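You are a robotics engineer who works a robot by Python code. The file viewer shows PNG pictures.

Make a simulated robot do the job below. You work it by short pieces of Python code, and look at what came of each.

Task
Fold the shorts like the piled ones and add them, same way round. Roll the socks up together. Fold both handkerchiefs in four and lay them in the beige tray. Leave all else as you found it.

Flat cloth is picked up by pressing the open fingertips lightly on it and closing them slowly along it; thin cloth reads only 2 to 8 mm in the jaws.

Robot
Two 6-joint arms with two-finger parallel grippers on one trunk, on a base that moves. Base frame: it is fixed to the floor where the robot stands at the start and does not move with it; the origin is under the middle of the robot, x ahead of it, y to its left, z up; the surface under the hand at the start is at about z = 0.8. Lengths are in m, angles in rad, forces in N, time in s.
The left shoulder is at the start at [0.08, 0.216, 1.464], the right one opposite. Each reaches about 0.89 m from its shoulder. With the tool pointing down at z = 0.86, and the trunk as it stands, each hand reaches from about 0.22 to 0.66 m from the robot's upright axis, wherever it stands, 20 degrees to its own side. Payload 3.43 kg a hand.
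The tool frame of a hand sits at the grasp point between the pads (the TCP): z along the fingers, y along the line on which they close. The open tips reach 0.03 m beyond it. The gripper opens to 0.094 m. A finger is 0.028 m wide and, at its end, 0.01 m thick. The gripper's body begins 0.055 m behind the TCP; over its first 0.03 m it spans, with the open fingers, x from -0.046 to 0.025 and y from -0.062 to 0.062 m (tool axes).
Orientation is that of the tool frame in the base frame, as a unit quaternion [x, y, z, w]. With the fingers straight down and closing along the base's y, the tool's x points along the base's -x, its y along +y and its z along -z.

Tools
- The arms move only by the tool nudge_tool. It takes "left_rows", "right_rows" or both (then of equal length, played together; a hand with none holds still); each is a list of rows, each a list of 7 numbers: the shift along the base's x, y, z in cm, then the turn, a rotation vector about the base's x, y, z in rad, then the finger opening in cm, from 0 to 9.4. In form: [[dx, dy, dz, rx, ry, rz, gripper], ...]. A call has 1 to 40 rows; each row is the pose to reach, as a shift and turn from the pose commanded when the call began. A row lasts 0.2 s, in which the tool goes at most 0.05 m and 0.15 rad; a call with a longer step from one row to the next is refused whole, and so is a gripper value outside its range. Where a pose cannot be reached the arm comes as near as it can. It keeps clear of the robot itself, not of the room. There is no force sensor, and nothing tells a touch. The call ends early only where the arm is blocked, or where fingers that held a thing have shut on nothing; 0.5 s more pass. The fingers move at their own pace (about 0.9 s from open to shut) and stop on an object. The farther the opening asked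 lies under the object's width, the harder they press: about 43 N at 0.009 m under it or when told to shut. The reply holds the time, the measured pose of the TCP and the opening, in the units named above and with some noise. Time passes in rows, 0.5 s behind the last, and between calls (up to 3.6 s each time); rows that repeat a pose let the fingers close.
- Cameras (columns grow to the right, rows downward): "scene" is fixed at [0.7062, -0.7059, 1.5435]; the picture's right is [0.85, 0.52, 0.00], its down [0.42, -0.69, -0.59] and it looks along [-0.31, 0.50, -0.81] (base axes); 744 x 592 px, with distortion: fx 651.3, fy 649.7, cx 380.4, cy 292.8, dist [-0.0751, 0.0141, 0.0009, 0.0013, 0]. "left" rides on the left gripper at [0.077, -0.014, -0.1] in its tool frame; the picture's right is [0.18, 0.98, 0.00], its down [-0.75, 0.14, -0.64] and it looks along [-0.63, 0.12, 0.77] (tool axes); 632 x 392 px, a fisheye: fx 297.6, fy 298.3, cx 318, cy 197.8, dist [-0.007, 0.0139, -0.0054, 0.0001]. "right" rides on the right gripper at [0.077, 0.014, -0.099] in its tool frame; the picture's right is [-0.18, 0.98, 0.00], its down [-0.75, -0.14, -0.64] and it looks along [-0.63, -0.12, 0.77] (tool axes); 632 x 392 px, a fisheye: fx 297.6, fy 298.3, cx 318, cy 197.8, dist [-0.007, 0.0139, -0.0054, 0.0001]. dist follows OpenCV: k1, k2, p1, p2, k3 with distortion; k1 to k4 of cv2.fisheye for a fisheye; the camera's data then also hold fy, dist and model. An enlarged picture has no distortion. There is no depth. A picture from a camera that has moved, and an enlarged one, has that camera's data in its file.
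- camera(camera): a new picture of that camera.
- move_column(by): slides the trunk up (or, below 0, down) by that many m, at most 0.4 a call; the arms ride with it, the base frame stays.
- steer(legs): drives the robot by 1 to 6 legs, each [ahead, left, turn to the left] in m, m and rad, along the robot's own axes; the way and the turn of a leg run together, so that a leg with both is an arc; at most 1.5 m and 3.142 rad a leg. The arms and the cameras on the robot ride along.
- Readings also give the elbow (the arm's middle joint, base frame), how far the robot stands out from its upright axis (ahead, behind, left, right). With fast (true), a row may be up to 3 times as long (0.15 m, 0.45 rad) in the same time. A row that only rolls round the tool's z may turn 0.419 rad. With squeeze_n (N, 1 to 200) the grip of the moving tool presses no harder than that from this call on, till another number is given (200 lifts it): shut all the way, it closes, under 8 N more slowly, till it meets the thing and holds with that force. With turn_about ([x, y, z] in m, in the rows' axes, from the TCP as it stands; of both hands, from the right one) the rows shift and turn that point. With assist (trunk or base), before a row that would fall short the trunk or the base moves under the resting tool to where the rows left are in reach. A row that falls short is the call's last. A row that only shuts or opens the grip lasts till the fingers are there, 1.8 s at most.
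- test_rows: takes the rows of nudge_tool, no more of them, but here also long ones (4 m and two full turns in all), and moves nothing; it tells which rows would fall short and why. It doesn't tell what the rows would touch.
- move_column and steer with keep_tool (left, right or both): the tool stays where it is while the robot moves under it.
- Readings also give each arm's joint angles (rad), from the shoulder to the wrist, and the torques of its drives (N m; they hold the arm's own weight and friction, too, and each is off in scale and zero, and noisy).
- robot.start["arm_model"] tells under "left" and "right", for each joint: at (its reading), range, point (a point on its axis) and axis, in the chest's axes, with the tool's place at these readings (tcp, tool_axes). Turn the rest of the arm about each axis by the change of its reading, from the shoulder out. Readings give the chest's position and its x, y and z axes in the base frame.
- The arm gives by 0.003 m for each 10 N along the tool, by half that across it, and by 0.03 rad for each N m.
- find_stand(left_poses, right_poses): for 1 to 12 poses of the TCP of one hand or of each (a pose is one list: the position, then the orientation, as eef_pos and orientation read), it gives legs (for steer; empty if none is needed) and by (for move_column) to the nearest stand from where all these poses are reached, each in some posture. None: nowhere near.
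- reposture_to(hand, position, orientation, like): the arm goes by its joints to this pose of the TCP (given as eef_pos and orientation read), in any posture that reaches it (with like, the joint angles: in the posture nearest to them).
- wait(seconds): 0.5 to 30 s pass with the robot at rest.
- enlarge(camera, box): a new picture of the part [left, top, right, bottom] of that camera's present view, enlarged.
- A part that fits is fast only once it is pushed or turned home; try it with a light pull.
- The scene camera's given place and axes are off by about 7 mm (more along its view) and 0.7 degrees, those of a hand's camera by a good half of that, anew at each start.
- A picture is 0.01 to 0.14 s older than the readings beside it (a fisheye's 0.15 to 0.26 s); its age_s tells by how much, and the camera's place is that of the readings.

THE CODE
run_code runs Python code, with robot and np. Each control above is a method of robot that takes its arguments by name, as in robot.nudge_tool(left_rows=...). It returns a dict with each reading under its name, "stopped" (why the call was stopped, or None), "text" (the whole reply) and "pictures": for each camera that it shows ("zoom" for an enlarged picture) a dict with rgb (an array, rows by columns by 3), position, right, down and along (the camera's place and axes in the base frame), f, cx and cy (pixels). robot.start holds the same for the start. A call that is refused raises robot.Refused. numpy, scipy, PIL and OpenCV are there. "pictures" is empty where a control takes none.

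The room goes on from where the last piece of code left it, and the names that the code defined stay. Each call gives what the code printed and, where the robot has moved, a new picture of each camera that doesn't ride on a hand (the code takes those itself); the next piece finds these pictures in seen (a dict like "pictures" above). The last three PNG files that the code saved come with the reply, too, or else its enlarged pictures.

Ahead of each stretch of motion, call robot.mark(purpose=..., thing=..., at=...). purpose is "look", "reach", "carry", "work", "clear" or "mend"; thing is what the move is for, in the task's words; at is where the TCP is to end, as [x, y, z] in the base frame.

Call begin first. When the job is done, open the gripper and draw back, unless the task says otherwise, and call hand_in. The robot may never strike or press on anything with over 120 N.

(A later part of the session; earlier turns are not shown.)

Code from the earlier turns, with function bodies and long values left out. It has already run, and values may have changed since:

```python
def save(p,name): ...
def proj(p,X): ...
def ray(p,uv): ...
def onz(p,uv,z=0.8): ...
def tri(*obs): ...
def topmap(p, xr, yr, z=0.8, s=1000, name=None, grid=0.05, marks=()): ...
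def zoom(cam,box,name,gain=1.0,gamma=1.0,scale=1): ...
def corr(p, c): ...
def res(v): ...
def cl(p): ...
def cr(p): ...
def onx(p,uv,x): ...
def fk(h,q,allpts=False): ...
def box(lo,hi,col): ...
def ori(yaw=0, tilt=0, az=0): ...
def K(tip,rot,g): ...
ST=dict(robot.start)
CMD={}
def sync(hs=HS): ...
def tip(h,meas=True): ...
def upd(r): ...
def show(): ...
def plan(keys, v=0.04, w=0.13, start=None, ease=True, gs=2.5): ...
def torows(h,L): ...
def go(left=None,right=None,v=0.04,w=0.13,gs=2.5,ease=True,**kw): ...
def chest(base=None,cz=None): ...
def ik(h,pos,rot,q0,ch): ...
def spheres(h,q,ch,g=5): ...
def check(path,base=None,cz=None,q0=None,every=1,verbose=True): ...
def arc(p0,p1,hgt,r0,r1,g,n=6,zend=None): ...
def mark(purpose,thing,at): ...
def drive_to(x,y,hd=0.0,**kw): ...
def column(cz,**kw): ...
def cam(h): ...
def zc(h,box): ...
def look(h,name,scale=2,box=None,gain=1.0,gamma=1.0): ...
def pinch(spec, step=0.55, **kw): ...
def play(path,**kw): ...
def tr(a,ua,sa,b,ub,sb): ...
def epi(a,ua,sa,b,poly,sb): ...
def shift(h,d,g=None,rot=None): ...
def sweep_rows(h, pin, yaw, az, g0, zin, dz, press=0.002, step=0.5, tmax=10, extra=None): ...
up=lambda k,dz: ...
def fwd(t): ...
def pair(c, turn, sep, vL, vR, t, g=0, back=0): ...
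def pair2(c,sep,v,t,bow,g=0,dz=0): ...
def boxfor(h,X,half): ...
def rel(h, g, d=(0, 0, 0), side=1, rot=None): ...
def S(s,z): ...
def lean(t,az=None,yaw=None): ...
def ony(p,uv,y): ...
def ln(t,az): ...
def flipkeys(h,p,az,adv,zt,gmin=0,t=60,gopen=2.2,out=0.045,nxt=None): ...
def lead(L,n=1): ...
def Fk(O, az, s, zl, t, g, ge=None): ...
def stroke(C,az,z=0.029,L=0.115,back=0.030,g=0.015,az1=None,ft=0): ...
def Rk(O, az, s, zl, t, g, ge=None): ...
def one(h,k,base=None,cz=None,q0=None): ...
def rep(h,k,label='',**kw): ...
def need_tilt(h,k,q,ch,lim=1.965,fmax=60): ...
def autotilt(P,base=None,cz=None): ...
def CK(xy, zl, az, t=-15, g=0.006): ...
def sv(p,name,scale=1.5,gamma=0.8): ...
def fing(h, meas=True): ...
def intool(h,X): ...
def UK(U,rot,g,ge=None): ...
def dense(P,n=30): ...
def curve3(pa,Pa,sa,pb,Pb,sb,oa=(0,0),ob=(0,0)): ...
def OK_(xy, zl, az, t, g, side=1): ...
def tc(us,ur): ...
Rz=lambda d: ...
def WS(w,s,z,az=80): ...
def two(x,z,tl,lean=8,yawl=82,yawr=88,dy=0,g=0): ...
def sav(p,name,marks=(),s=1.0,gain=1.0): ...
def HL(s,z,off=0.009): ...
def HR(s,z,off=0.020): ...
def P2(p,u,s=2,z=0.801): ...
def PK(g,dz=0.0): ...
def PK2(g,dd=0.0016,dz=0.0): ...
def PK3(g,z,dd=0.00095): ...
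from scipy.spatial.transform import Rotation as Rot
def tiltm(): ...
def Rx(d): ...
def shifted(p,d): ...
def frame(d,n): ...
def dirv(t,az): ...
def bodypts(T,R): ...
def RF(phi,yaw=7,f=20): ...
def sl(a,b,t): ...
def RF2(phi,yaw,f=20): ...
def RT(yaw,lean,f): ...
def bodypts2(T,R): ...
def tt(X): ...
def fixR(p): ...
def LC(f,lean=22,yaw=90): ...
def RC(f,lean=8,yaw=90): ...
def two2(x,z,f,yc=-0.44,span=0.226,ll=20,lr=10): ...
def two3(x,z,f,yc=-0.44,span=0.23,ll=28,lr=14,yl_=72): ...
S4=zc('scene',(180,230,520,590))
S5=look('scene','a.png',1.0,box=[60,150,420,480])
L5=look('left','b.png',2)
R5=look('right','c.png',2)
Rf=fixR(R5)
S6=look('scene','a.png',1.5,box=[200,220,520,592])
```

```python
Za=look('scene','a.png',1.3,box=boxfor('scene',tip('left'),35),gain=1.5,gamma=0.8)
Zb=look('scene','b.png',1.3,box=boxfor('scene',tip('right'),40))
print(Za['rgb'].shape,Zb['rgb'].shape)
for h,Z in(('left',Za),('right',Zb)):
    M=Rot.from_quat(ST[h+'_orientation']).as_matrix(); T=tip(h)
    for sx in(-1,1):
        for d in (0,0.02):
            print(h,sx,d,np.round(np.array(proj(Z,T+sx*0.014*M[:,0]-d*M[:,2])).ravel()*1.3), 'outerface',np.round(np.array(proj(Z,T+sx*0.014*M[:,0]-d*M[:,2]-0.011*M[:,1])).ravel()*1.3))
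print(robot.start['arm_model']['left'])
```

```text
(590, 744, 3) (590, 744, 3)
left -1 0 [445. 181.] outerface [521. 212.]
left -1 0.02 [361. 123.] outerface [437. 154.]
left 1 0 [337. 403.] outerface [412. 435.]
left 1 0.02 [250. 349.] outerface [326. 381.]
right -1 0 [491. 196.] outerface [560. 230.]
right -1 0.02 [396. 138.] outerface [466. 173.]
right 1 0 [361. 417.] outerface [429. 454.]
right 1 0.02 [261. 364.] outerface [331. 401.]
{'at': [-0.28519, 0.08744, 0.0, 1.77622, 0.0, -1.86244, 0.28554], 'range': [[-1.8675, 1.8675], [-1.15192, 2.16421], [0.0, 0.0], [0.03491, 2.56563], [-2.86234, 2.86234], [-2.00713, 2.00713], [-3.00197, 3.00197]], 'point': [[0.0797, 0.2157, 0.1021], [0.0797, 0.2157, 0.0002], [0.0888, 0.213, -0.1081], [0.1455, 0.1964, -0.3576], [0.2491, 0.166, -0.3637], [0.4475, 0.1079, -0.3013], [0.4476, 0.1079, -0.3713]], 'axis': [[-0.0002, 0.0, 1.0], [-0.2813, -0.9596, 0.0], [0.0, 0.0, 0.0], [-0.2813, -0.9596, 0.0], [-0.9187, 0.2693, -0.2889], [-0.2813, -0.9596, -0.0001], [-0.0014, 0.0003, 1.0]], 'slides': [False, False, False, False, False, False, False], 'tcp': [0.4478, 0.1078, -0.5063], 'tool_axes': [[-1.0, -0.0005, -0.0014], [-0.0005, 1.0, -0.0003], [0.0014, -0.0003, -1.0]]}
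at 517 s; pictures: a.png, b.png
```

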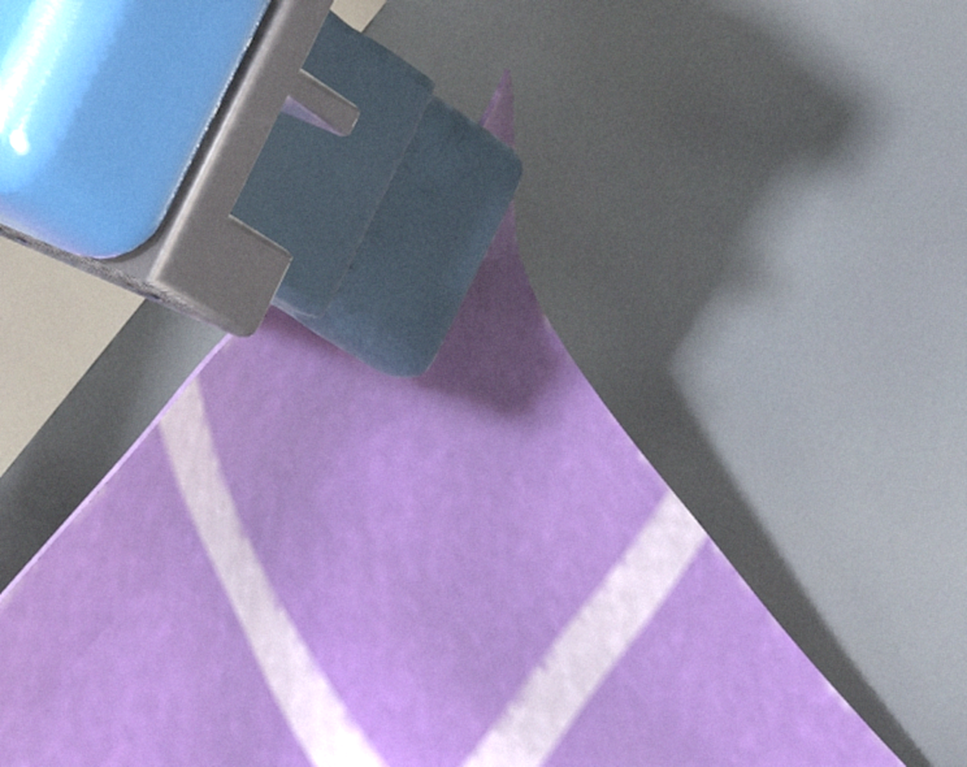

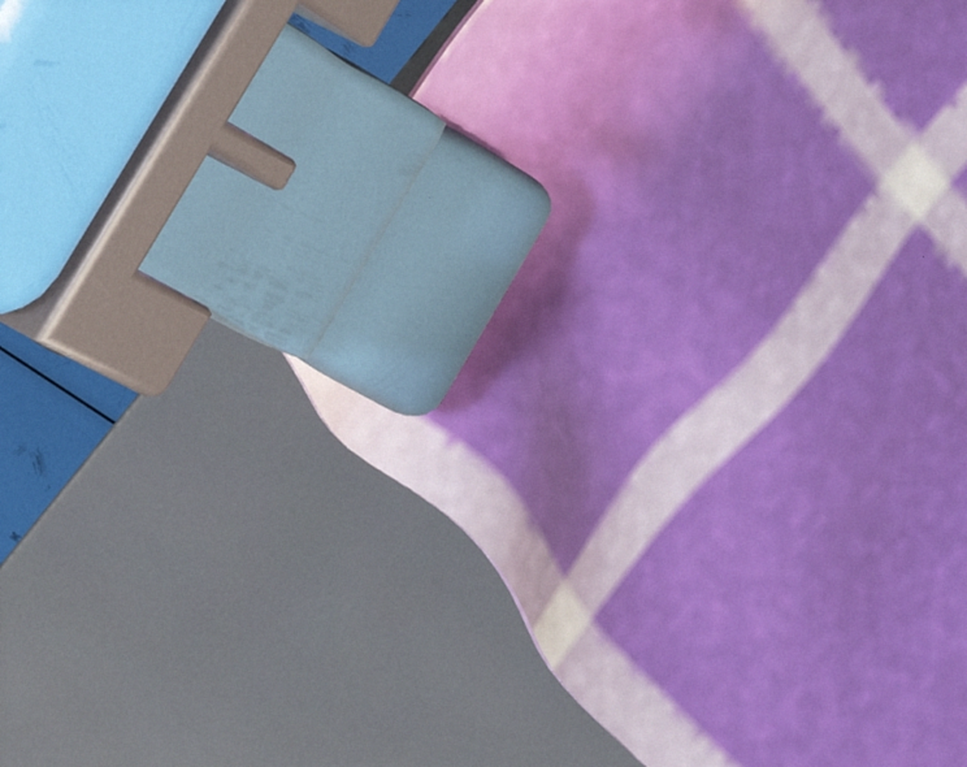

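```python
def HK(HL,rl,HR,rr,g=0):
    ML,MR=rl.as_matrix(),rr.as_matrix()
    tl=np.array(HL)-0.014*ML[:,0]+0.017*ML[:,2]; t2=np.array(HR)+0.014*MR[:,0]+0.020*MR[:,2]
    return K(tl,rl,g),K(t2,rr,g)
def Hpts(kl,kr):
    ML,MR=kl[1].as_matrix(),kr[1].as_matrix()
    return kl[0]+0.013*ML[:,2]+0.014*ML[:,0], kr[0]+0.010*MR[:,2]-0.014*MR[:,0]
a,b=Hpts(CMD['left'],CMD['right']); print(a,b,np.linalg.norm(a-b))
def hem(x,yc,z,dx=0.0,dz=-0.008,w=0.2005):
    dy=np.sqrt(w*w-dx*dx-dz*dz)
    return [x+dx/2,yc+dy/2,z+dz/2],[x-dx/2,yc-dy/2,z-dz/2]
ks=[]
for (x,yc,z,dx,dz),(fl,ll,yl),(fr,lr) in [((0.450,-0.449,0.926,0.002,-0.008),(8,26,86),(8,10)),
      ((0.495,-0.453,0.930,0.006,-0.004),(0,24,82),(0,5)),
      ((0.550,-0.458,0.897,0.010,-0.003),(-6,16,74),(-6,2)),
      ((0.592,-0.462,0.856,0.012,-0.003),(-10,8,68),(-10,0)),
      ((0.613,-0.4635,0.8275,0.012,-0.003),(-10,3,66),(-10,0))]:
    HL,HR=hem(x,yc,z,dx,dz); ks.append(HK(HL,LC(fl,ll,yl),HR,RC(fr,lr,88)))
    print([np.round(k[0]+0.03*k[1].apply([0,0,1]),4) for k in ks[-1]])
P=plan(dict(left=[k[0] for k in ks],right=[k[1] for k in ks]),v=0.018,w=0.1); print(len(P['left'])); q=check(P,every=2)
print([round(np.linalg.norm(np.subtract(*Hpts(a,b))),4) for a,b in zip(P['left'],P['right'])])
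```

```text
[ 0.4068 -0.3455  0.9086] [ 0.4045 -0.5458  0.9221] 0.20071560500803767
[array([ 0.4532, -0.3288,  0.9131]), array([ 0.4516, -0.5595,  0.908 ])]
[array([ 0.4999, -0.3332,  0.9181]), array([ 0.4915, -0.5654,  0.9109])]
[array([ 0.5575, -0.3403,  0.8825]), array([ 0.5424, -0.5714,  0.8782])]
[array([ 0.6006, -0.3467,  0.8388]), array([ 0.582 , -0.5761,  0.8379])]
[array([ 0.6218, -0.3498,  0.809 ]), array([ 0.603 , -0.5776,  0.8094])]
17
 0 | l [-0.58 -0.08  2.03 -0.54 -1.98  1.93] e0.000 wall0.353 sill0.33 tab0.161 | r [-0.29 -0.19  2.18  0.16 -1.72 -1.27] e0.000 wall0.355 sill0.30 tab0.167 | gap 0.047
 2 | l [-0.52  0.02  1.95 -0.52 -2.01  1.84] e0.005 wall0.316 sill0.30 tab0.171 | r [-0.27 -0.05  2.09  0.14 -1.84 -1.24] e0.000 wall0.318 sill0.26 tab0.177 | gap 0.043
 4 | l [-0.45  0.13  1.84 -0.48 -2.01  1.73] e0.013 wall0.277 sill0.26 tab0.175 | r [-0.26  0.08  1.96  0.12 -1.94 -1.24] e0.000 wall0.281 sill0.22 tab0.185 | gap 0.040
 6 | l [-0.40  0.23  1.70 -0.42 -2.01  1.64] e0.017 wall0.240 sill0.23 tab0.177 | r [-0.25  0.20  1.81  0.09 -2.00 -1.26] e0.000 wall0.247 sill0.19 tab0.187 | gap 0.037
 8 | l [-0.34  0.34  1.53 -0.32 -2.01  1.56] e0.005 wall0.206 sill0.20 tab0.165 | r [-0.24  0.28  1.64  0.07 -1.98 -1.28] e0.000 wall0.217 sill0.16 tab0.170 | gap 0.036
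10 | l [-0.29  0.43  1.35 -0.24 -1.95  1.50] e0.000 wall0.176 sill0.17 tab0.146 | r [-0.23  0.37  1.45  0.06 -1.92 -1.30] e0.000 wall0.189 sill0.14 tab0.148 | gap 0.040
12 | l [-0.25  0.51  1.15 -0.15 -1.85  1.44] e0.000 wall0.149 sill0.15 tab0.124 | r [-0.22  0.45  1.25  0.04 -1.85 -1.32] e0.000 wall0.164 sill0.11 tab0.125 | gap 0.047
14 | l [-0.21  0.61  0.91 -0.07 -1.71  1.39] e0.000 wall0.124 sill0.15 tab0.099 | r [-0.21  0.54  1.02  0.04 -1.74 -1.33] e0.000 wall0.141 sill0.08 tab0.100 | gap 0.055
16 | l [-0.18  0.69  0.69 -0.02 -1.57  1.34] e0.000 wall0.110 sill0.15 tab0.079 | r [-0.20  0.62  0.83  0.03 -1.62 -1.34] e0.000 wall0.126 sill0.07 tab0.080 | gap 0.064
[np.float64(0.2007), np.float64(0.2006), np.float64(0.2005), np.float64(0.2005), np.float64(0.2006), np.float64(0.2006), np.float64(0.2006), np.float64(0.2007), np.float64(0.2006), np.float64(0.2005), np.float64(0.2005), np.float64(0.2006), np.float64(0.2006), np.float64(0.2005), np.float64(0.2005), np.float64(0.2005), np.float64(0.2005)]
at 517 s; pictures: none, as the robot has not moved
```

```python
ks=[]
for (x,yc,z,dx,dz),(fl,ll,yl),(fr,lr) in [((0.449,-0.449,0.925,0.002,-0.008),(13,26,86),(10,10)),
      ((0.495,-0.453,0.929,0.006,-0.005),(8,23,82),(4,5)),
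      ((0.550,-0.458,0.897,0.010,-0.003),(-3,16,74),(-5,2)),
      ((0.591,-0.462,0.856,0.012,-0.003),(-9,8,68),(-10,0)),
      ((0.612,-0.4635,0.8275,0.012,-0.003),(-10,3,66),(-10,0))]:
    HL,HR=hem(x,yc,z,dx,dz); ks.append(HK(HL,LC(fl,ll,yl),HR,RC(fr,lr,88)))
P=plan(dict(left=[k[0] for k in ks],right=[k[1] for k in ks]),v=0.018,w=0.1); q=check(P,every=2)
mark('work','purple handkerchief',ks[-1][1][0])
print(play(P)); show()
S7=look('scene','a.png',1.5,box=[230,250,520,560]); L7=look('left','b.png',2); R7=look('right','c.png',2)
```

```text
0 | l [-0.59 -0.09  2.03 -0.55 -1.97  1.94] e0.000 wall0.353 sill0.33 tab0.160 | r [-0.29 -0.19  2.18  0.16 -1.71 -1.27] e0.000 wall0.354 sill0.30 tab0.166 | gap 0.047
 2 | l [-0.53  0.01  1.96 -0.55 -1.97  1.88] e0.000 wall0.318 sill0.30 tab0.170 | r [-0.28 -0.05  2.09  0.13 -1.82 -1.24] e0.000 wall0.316 sill0.26 tab0.176 | gap 0.040
 4 | l [-0.46  0.12  1.87 -0.49 -1.99  1.76] e0.000 wall0.279 sill0.26 tab0.179 | r [-0.27  0.08  1.96  0.09 -1.91 -1.25] e0.000 wall0.279 sill0.22 tab0.183 | gap 0.036
 6 | l [-0.39  0.22  1.74 -0.41 -2.00  1.65] e0.000 wall0.240 sill0.23 tab0.182 | r [-0.26  0.19  1.81  0.07 -1.96 -1.27] e0.000 wall0.244 sill0.19 tab0.183 | gap 0.035
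 8 | l [-0.33  0.33  1.54 -0.31 -1.96  1.56] e0.000 wall0.202 sill0.20 tab0.163 | r [-0.24  0.29  1.61  0.06 -1.94 -1.29] e0.000 wall0.211 sill0.16 tab0.164 | gap 0.037
10 | l [-0.28  0.43  1.32 -0.21 -1.90  1.49] e0.000 wall0.169 sill0.17 tab0.140 | r [-0.23  0.39  1.40  0.05 -1.89 -1.31] e0.000 wall0.181 sill0.13 tab0.140 | gap 0.042
12 | l [-0.23  0.54  1.08 -0.12 -1.79  1.42] e0.000 wall0.141 sill0.15 tab0.114 | r [-0.22  0.49  1.16  0.04 -1.81 -1.32] e0.000 wall0.154 sill0.10 tab0.115 | gap 0.050
14 | l [-0.20  0.65  0.80 -0.04 -1.63  1.36] e0.000 wall0.117 sill0.15 tab0.087 | r [-0.21  0.58  0.92  0.03 -1.67 -1.34] e0.000 wall0.133 sill0.08 tab0.088 | gap 0.061
15 | l [-0.18  0.69  0.70 -0.02 -1.57  1.34] e0.000 wall0.111 sill0.15 tab0.079 | r [-0.21  0.61  0.84  0.03 -1.62 -1.34] e0.000 wall0.127 sill0.07 tab0.080 | gap 0.064
True
left tip [ 0.6211 -0.3496  0.8082] err mm [ 0.3  0.1 -0.8] rot 0.005 open 0.0016 q [-0.176, 0.674, 0.0, 0.724, -0.016, -1.574, 1.337] tau [-0.17, 19.94, 1.13, 7.61, -0.18, -0.12, 0.13]
right tip [ 0.6022 -0.5766  0.8079] err mm [ 0.2  0.9 -1.5] rot 0.008 open 0.0018 q [-0.213, 0.611, 0.0, 0.84, 0.035, -1.614, -1.339] tau [1.01, 15.35, -0.19, 4.4, -0.42, -0.43, -0.2]
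t 520.8 base [0.0261, -0.4672, -0.011] chest [0.0265, -0.4694, 1.3905]
at 521 s; pictures: scene, a.png, b.png, c.png
```

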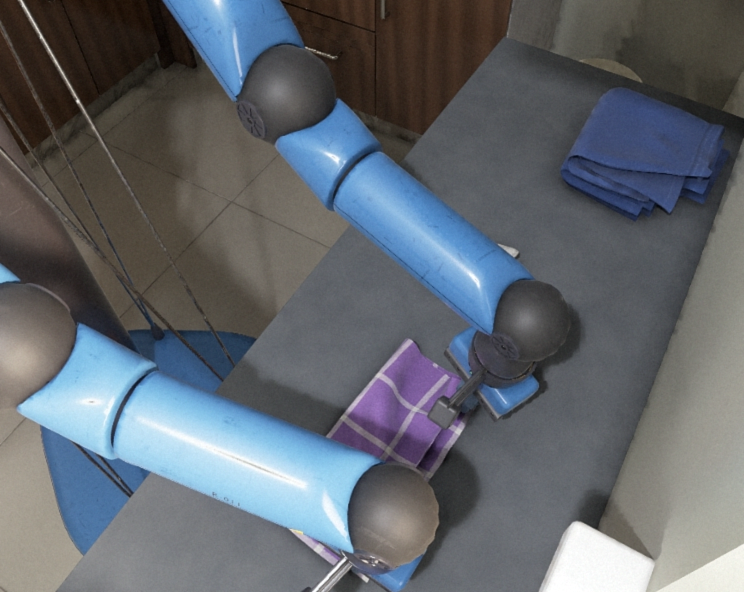

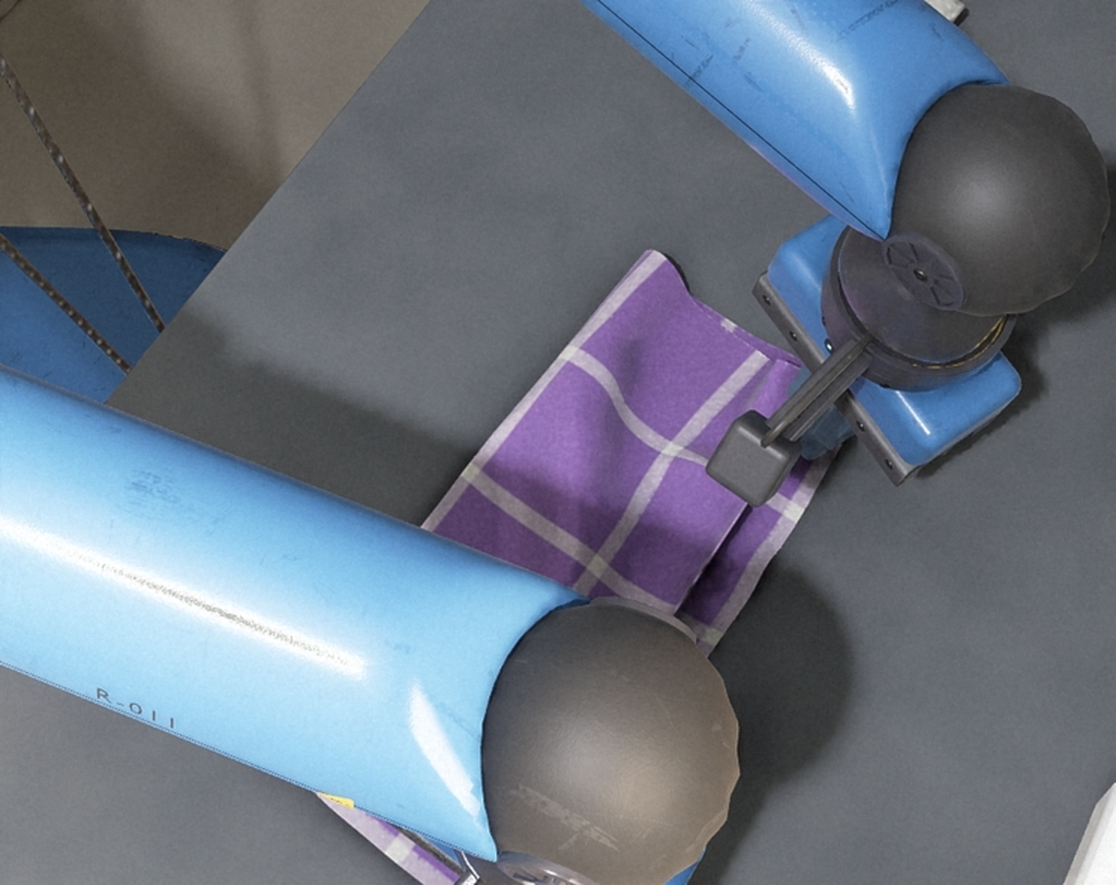

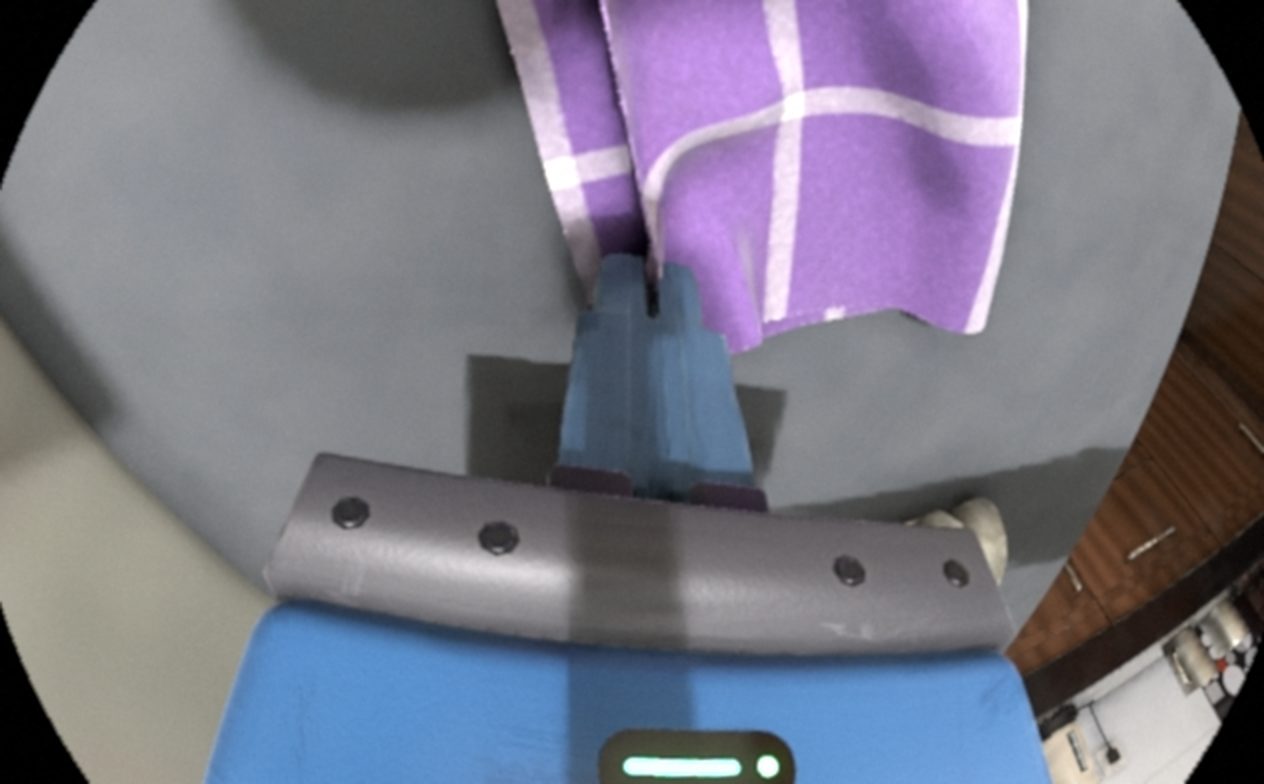

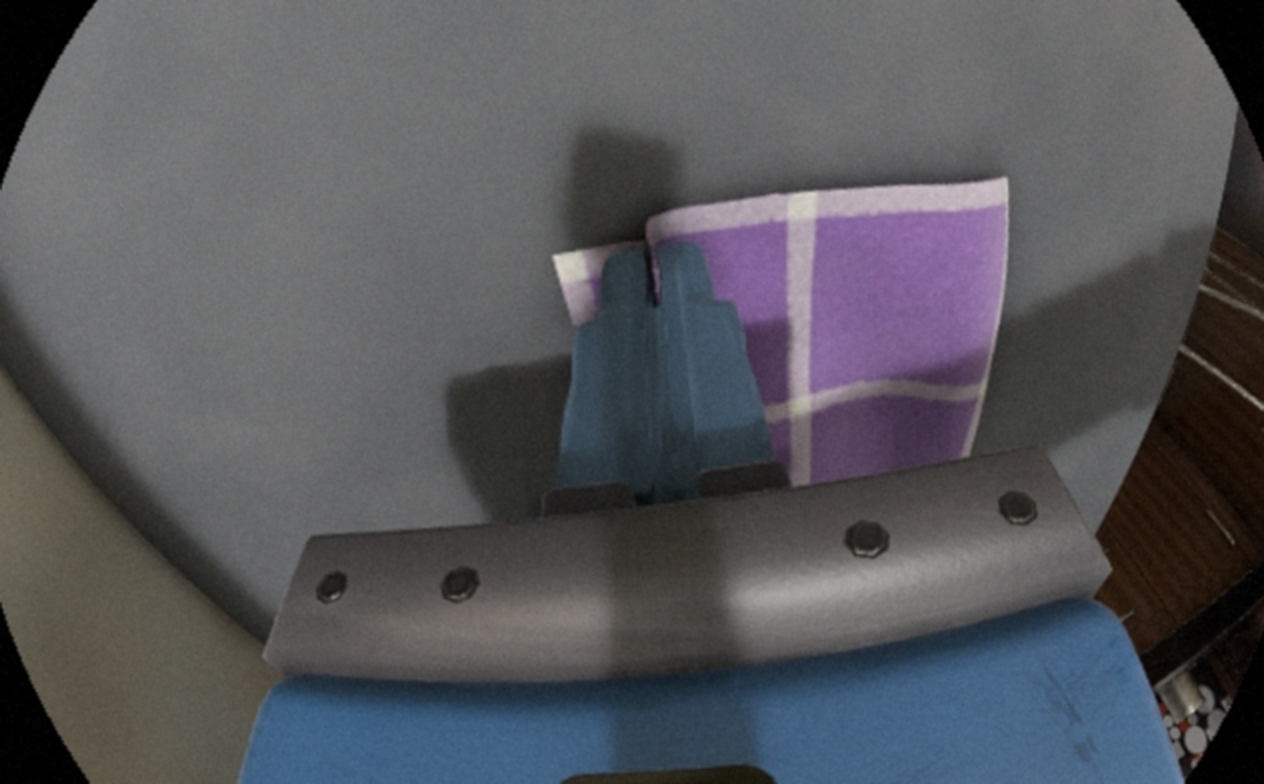

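```python
Rf=fixR(R7)
print('O',P2(Rf,(554,255)),'lower edge',P2(Rf,(640,241)))
for z in (0.804,0.807,0.81): print(z,'top edge bend',P2(Rf,(660,214),2,z),'stripe',P2(Rf,(802,192),2,z),'fold corner',P2(Rf,(1006,177),2,z))
print('left: far edge',P2(L7,(552,190)),P2(L7,(590,305)),'lower stripe',P2(L7,(548,175)))
for z in (0.804,0.808,0.812): print(z,'top stripe end',P2(L7,(775,320),2,z),'fold corner',P2(L7,(978,332),2,z),'x',P2(L7,(793,105),2,z))
print('lower stripe end',P2(L7,(833,318)))
print('scene', P2(S7,(655,250),1.5,0.81),P2(S7,(765,355),1.5,0.806),P2(S7,(728,323),1.5), tr(S7,(762,354),1.5,L7,(775,320),2),tr(S7,(672,450),1.5,L7,(793,105),2),tr(S7,(728,323),1.5,L7,(833,318),2))
```

```text
O [ 0.6234 -0.5943  0.801 ] lower edge [ 0.6018 -0.5916  0.801 ]
0.804 top edge bend [ 0.5957 -0.5986  0.804 ] stripe [ 0.5587 -0.5955  0.804 ] fold corner [ 0.4897 -0.5884  0.804 ]
0.807 top edge bend [ 0.5961 -0.5999  0.807 ] stripe [ 0.5599 -0.5969  0.807 ] fold corner [ 0.4925 -0.5899  0.807 ]
0.81 top edge bend [ 0.5965 -0.6011  0.81  ] stripe [ 0.5611 -0.5982  0.81  ] fold corner [ 0.4952 -0.5914  0.81  ]
left: far edge [ 0.6324 -0.3823  0.801 ] [ 0.6327 -0.3487  0.801 ] lower stripe [ 0.6322 -0.3862  0.801 ]
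0.804 top stripe end [ 0.5847 -0.3286  0.804 ] fold corner [ 0.5093 -0.299   0.804 ] x [ 0.5728 -0.3885  0.804 ]
0.808 top stripe end [ 0.5859 -0.3318  0.808 ] fold corner [ 0.5129 -0.303   0.808 ] x [ 0.5744 -0.3898  0.808 ]
0.812 top stripe end [ 0.5871 -0.3349  0.812 ] fold corner [ 0.5164 -0.3071  0.812 ] x [ 0.576  -0.3911  0.812 ]
lower stripe end [ 0.5652 -0.3208  0.801 ]
scene [ 0.515  -0.3027  0.81  ] [ 0.5842 -0.3232  0.806 ] [ 0.561  -0.3147  0.801 ] (array([ 0.5784, -0.3115,  0.7825]), np.float64(0.0004)) (array([ 0.571 , -0.3862,  0.8022]), np.float64(0.0018)) (array([ 0.557 , -0.3049,  0.7821]), np.float64(0.0003))
at 521 s; pictures: none, as the robot has not moved
```

```python
Lz=look('left','b.png',1.5,box=[260,20,530,210]); Sz=look('scene','a.png',1.5,box=[370,325,500,455])
```

```text
at 521 s; pictures: b.png, a.png
```

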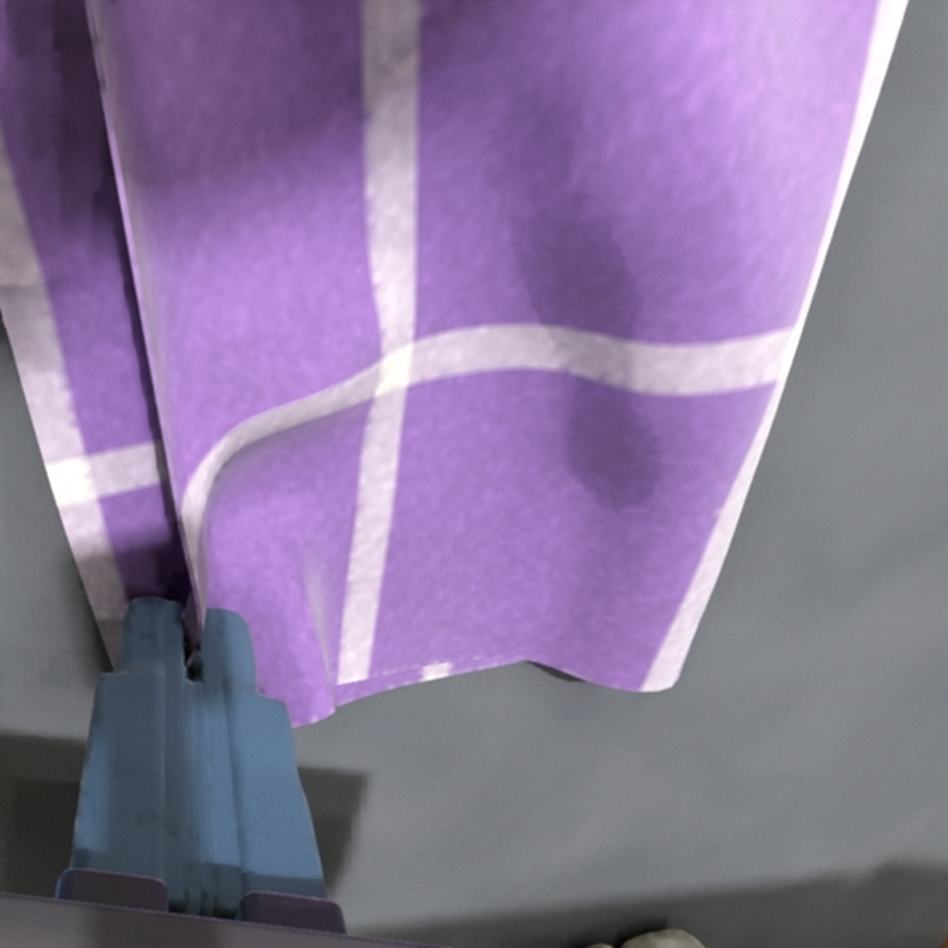

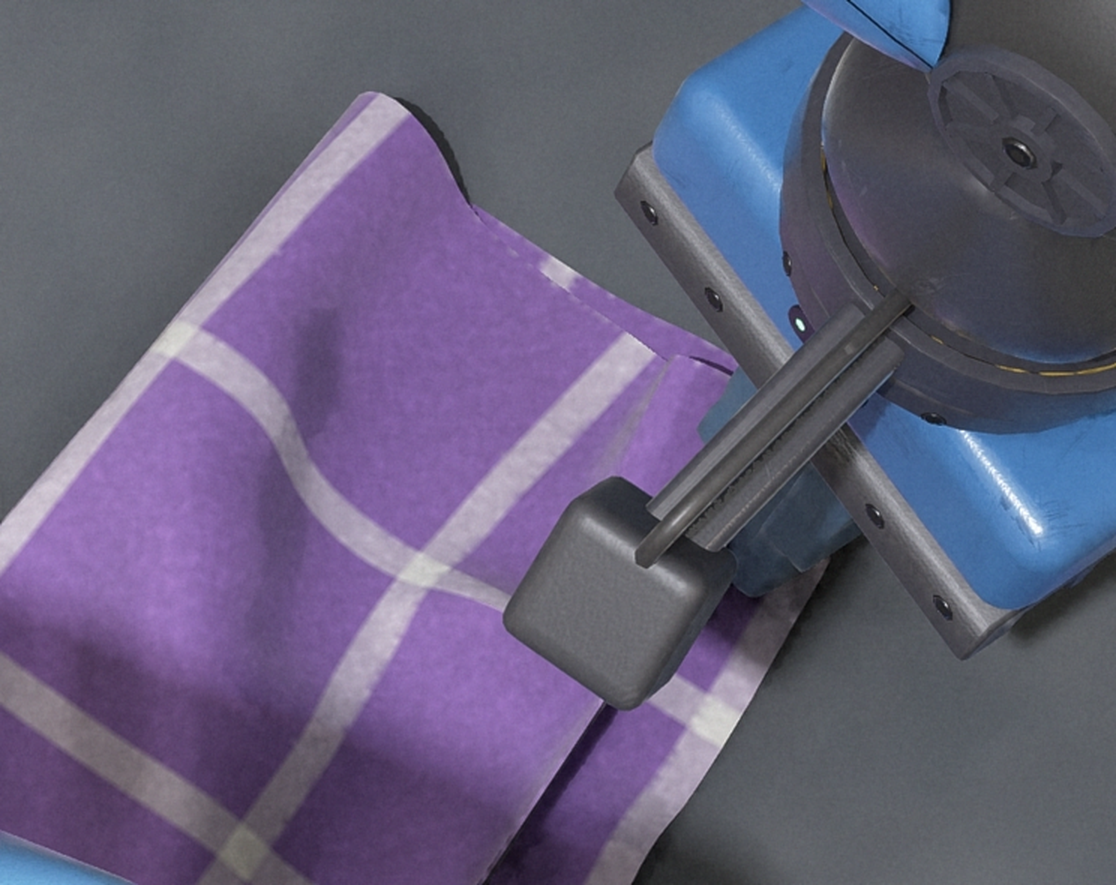

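```python
tl,tR=tip('left',False),tip('right',False); rl,rr=CMD['left'][1],CMD['right'][1]
up=np.array([0,0,1.])
kl=[UK(tl+0.0015*up,rl,2.4),UK(tl+[0.002,0,0.012],rl,2.4),UK(tl+[-0.004,0.01,0.075],LC(0,3,66),2.8)]
kr=[UK(tR+0.0015*up,rr,2.4),UK(tR+[0.002,0,0.012],rr,2.6),UK(tR+[-0.004,0.0,0.075],RC(0,0,88),3.0)]
P=plan(dict(left=kl,right=kr),v=[0.01,0.008,0.03],w=0.1,gs=0.7); print(len(P['left'])); q=check(P,every=3)
mark('clear','purple handkerchief',kr[-1][0])
print(play(P)); show()
S8=look('scene','a.png',1.5,box=[230,250,520,560]); L8=look('left','b.png',2); R8=look('right','c.png',2)
```

```text
8
 0 | l [-0.19  0.70  0.67 -0.02 -1.56  1.35] e0.000 wall0.108 sill0.15 tab0.079 | r [-0.20  0.62  0.82  0.03 -1.61 -1.34] e0.000 wall0.125 sill0.07 tab0.079 | gap 0.063
 3 | l [-0.19  0.76  0.55 -0.02 -1.50  1.35] e0.000 wall0.100 sill0.14 tab0.078 | r [-0.20  0.67  0.73  0.03 -1.57 -1.35] e0.000 wall0.115 sill0.06 tab0.079 | gap 0.059
 6 | l [-0.19  0.56  1.10 -0.04 -1.72  1.35] e0.000 wall0.115 sill0.15 tab0.138 | r [-0.21  0.52  1.17  0.01 -1.74 -1.33] e0.000 wall0.128 sill0.09 tab0.139 | gap 0.065
 7 | l [-0.19  0.52  1.24 -0.05 -1.77  1.34] e0.000 wall0.121 sill0.15 tab0.161 | r [-0.22  0.49  1.30 -0.00 -1.79 -1.33] e0.000 wall0.135 sill0.09 tab0.162 | gap 0.068
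True
left tip [ 0.6292 -0.345   0.8824] err mm [-0.4  0.5 -1.2] rot 0.005 open 0.0266 q [-0.18, 0.515, 0.0, 1.248, -0.047, -1.772, 1.335] tau [-1.05, 18.55, 1.22, 8.09, -0.04, 0.0, 0.08]
right tip [ 0.6132 -0.5782  0.8831] err mm [ 0.2 -0.1 -1.3] rot 0.001 open 0.0307 q [-0.222, 0.487, 0.0, 1.297, 0.0, -1.784, -1.328] tau [0.12, 15.05, -0.17, 4.64, -0.04, -0.01, -0.18]
t 523.2 base [0.0262, -0.4672, -0.011] chest [0.0271, -0.4695, 1.3905]
at 523 s; pictures: scene, a.png, b.png, c.png
```

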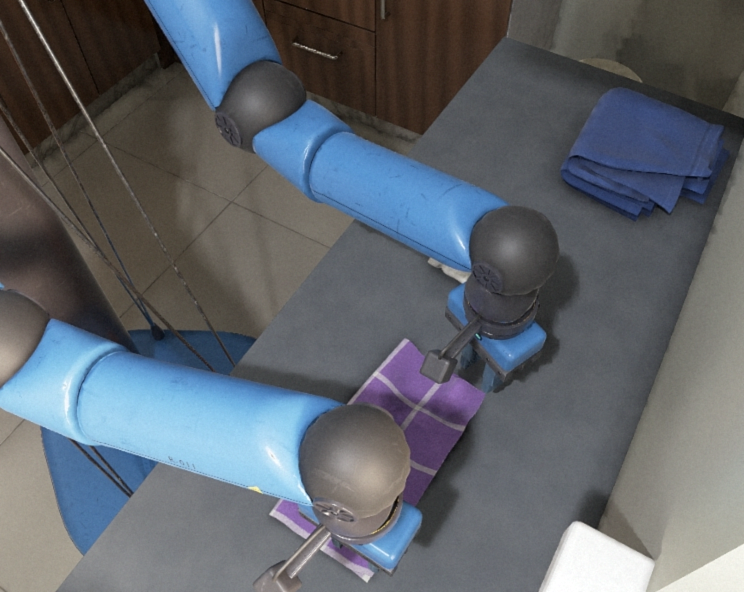

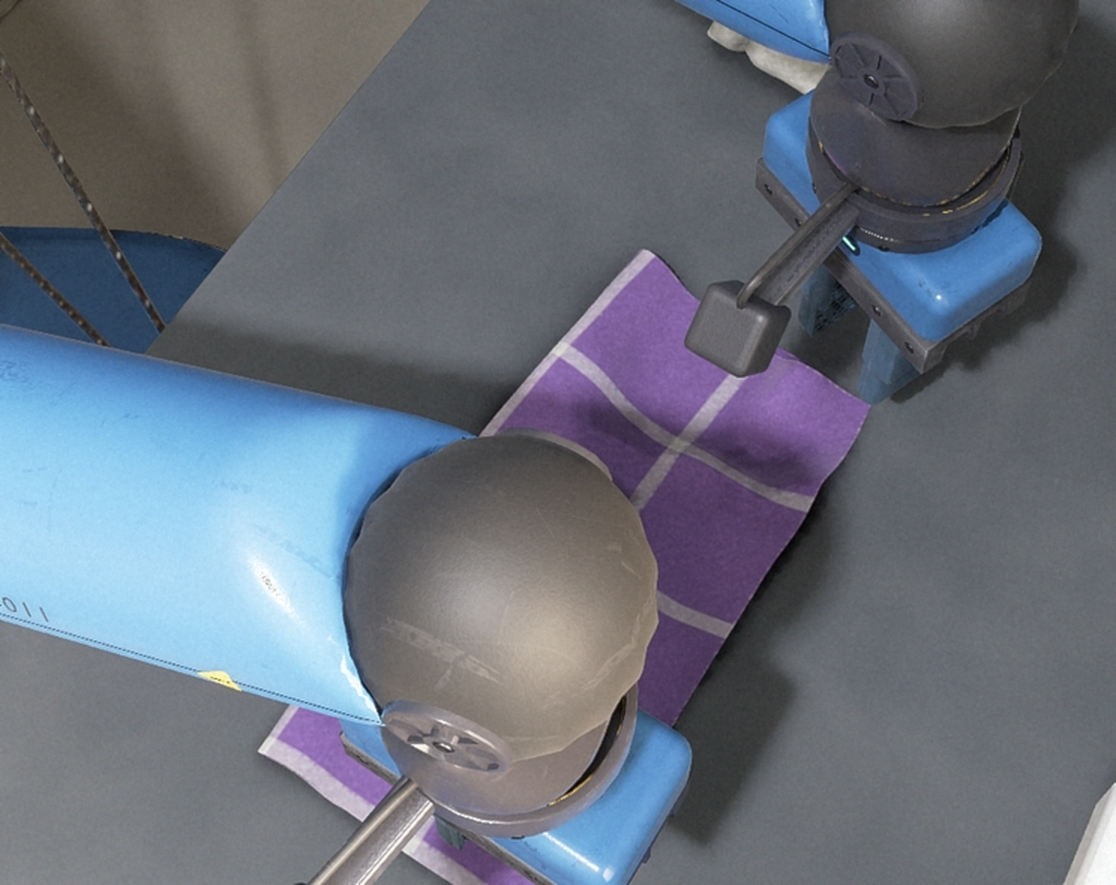

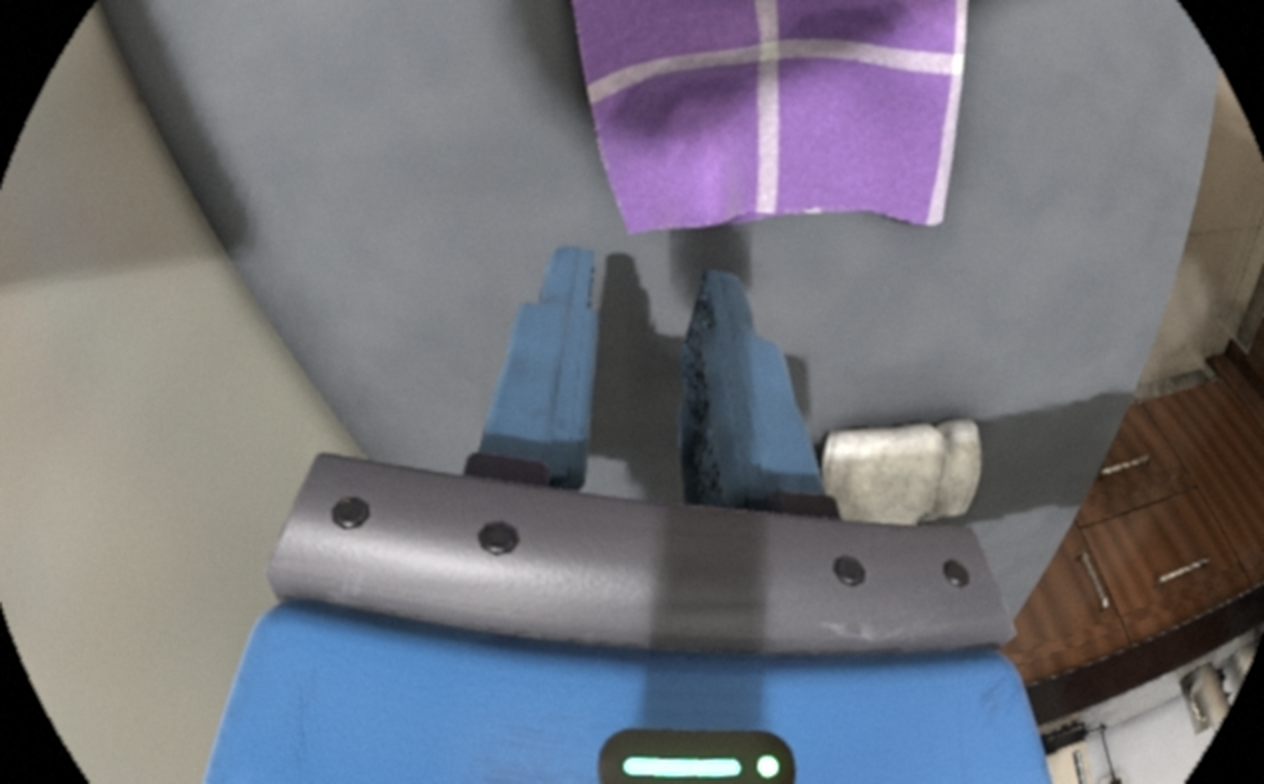

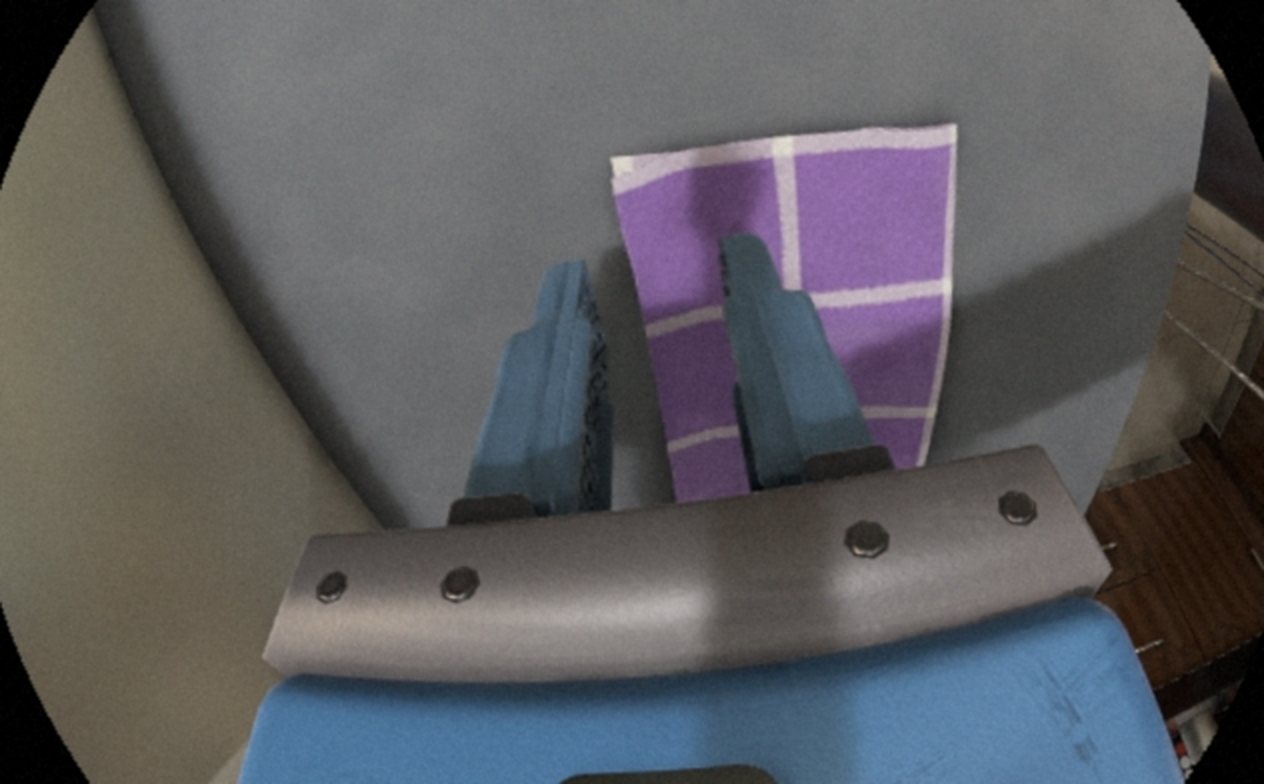

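```python
Rf=fixR(R8)
print('R: O',P2(Rf,(611,158)),'top corner',P2(Rf,(612,180),2,0.803),'fold corner',P2(Rf,(956,124),2,0.808),'fold mid',P2(Rf,(936,412),2,0.808),'far mid',P2(Rf,(668,447),2,0.803))
print('L: far corner',P2(L8,(629,234),2,0.803),'fold corner',P2(L8,(942,223),2,0.81),'loop start',P2(L8,(880,212),2,0.803),'stripe end',P2(L8,(766,213),2,0.803),'fold q',P2(L8,(962,65),2,0.808),'far q',P2(L8,(589,95),2,0.803))
print('S: fold corner L',P2(S8,(645,250),1.5,0.81),'far L',P2(S8,(868,405),1.5,0.803),'fold R',P2(S8,(259,750),1.5,0.808))
print(tr(S8,(645,250),1.5,L8,(940,223),2), tr(S8,(259,750),1.5,Rf,(956,124),2))
Lz=look('left','b.png',1.5,box=[290,10,500,150],gain=1.2)
```

```text
R: O [ 0.6238 -0.5939  0.801 ] top corner [ 0.6252 -0.5861  0.803 ] fold corner [ 0.4935 -0.5906  0.808 ] fold mid [ 0.492  -0.4446  0.808 ] far mid [ 0.6303 -0.448   0.803 ]
L: far corner [ 0.6359 -0.3251  0.803 ] fold corner [ 0.5127 -0.3105  0.81  ] loop start [ 0.5372 -0.3153  0.803 ] stripe end [ 0.5832 -0.3227  0.803 ] fold q [ 0.5038 -0.3736  0.808 ] far q [ 0.6362 -0.3814  0.803 ]
S: fold corner L [ 0.5109 -0.3052  0.81  ] far L [ 0.635  -0.3202  0.803 ] fold R [ 0.4936 -0.5848  0.808 ]
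(array([ 0.5078, -0.3013,  0.7985]), np.float64(0.0022)) (array([ 0.4891, -0.5851,  0.797 ]), np.float64(0.0025))
at 523 s; pictures: b.png
```

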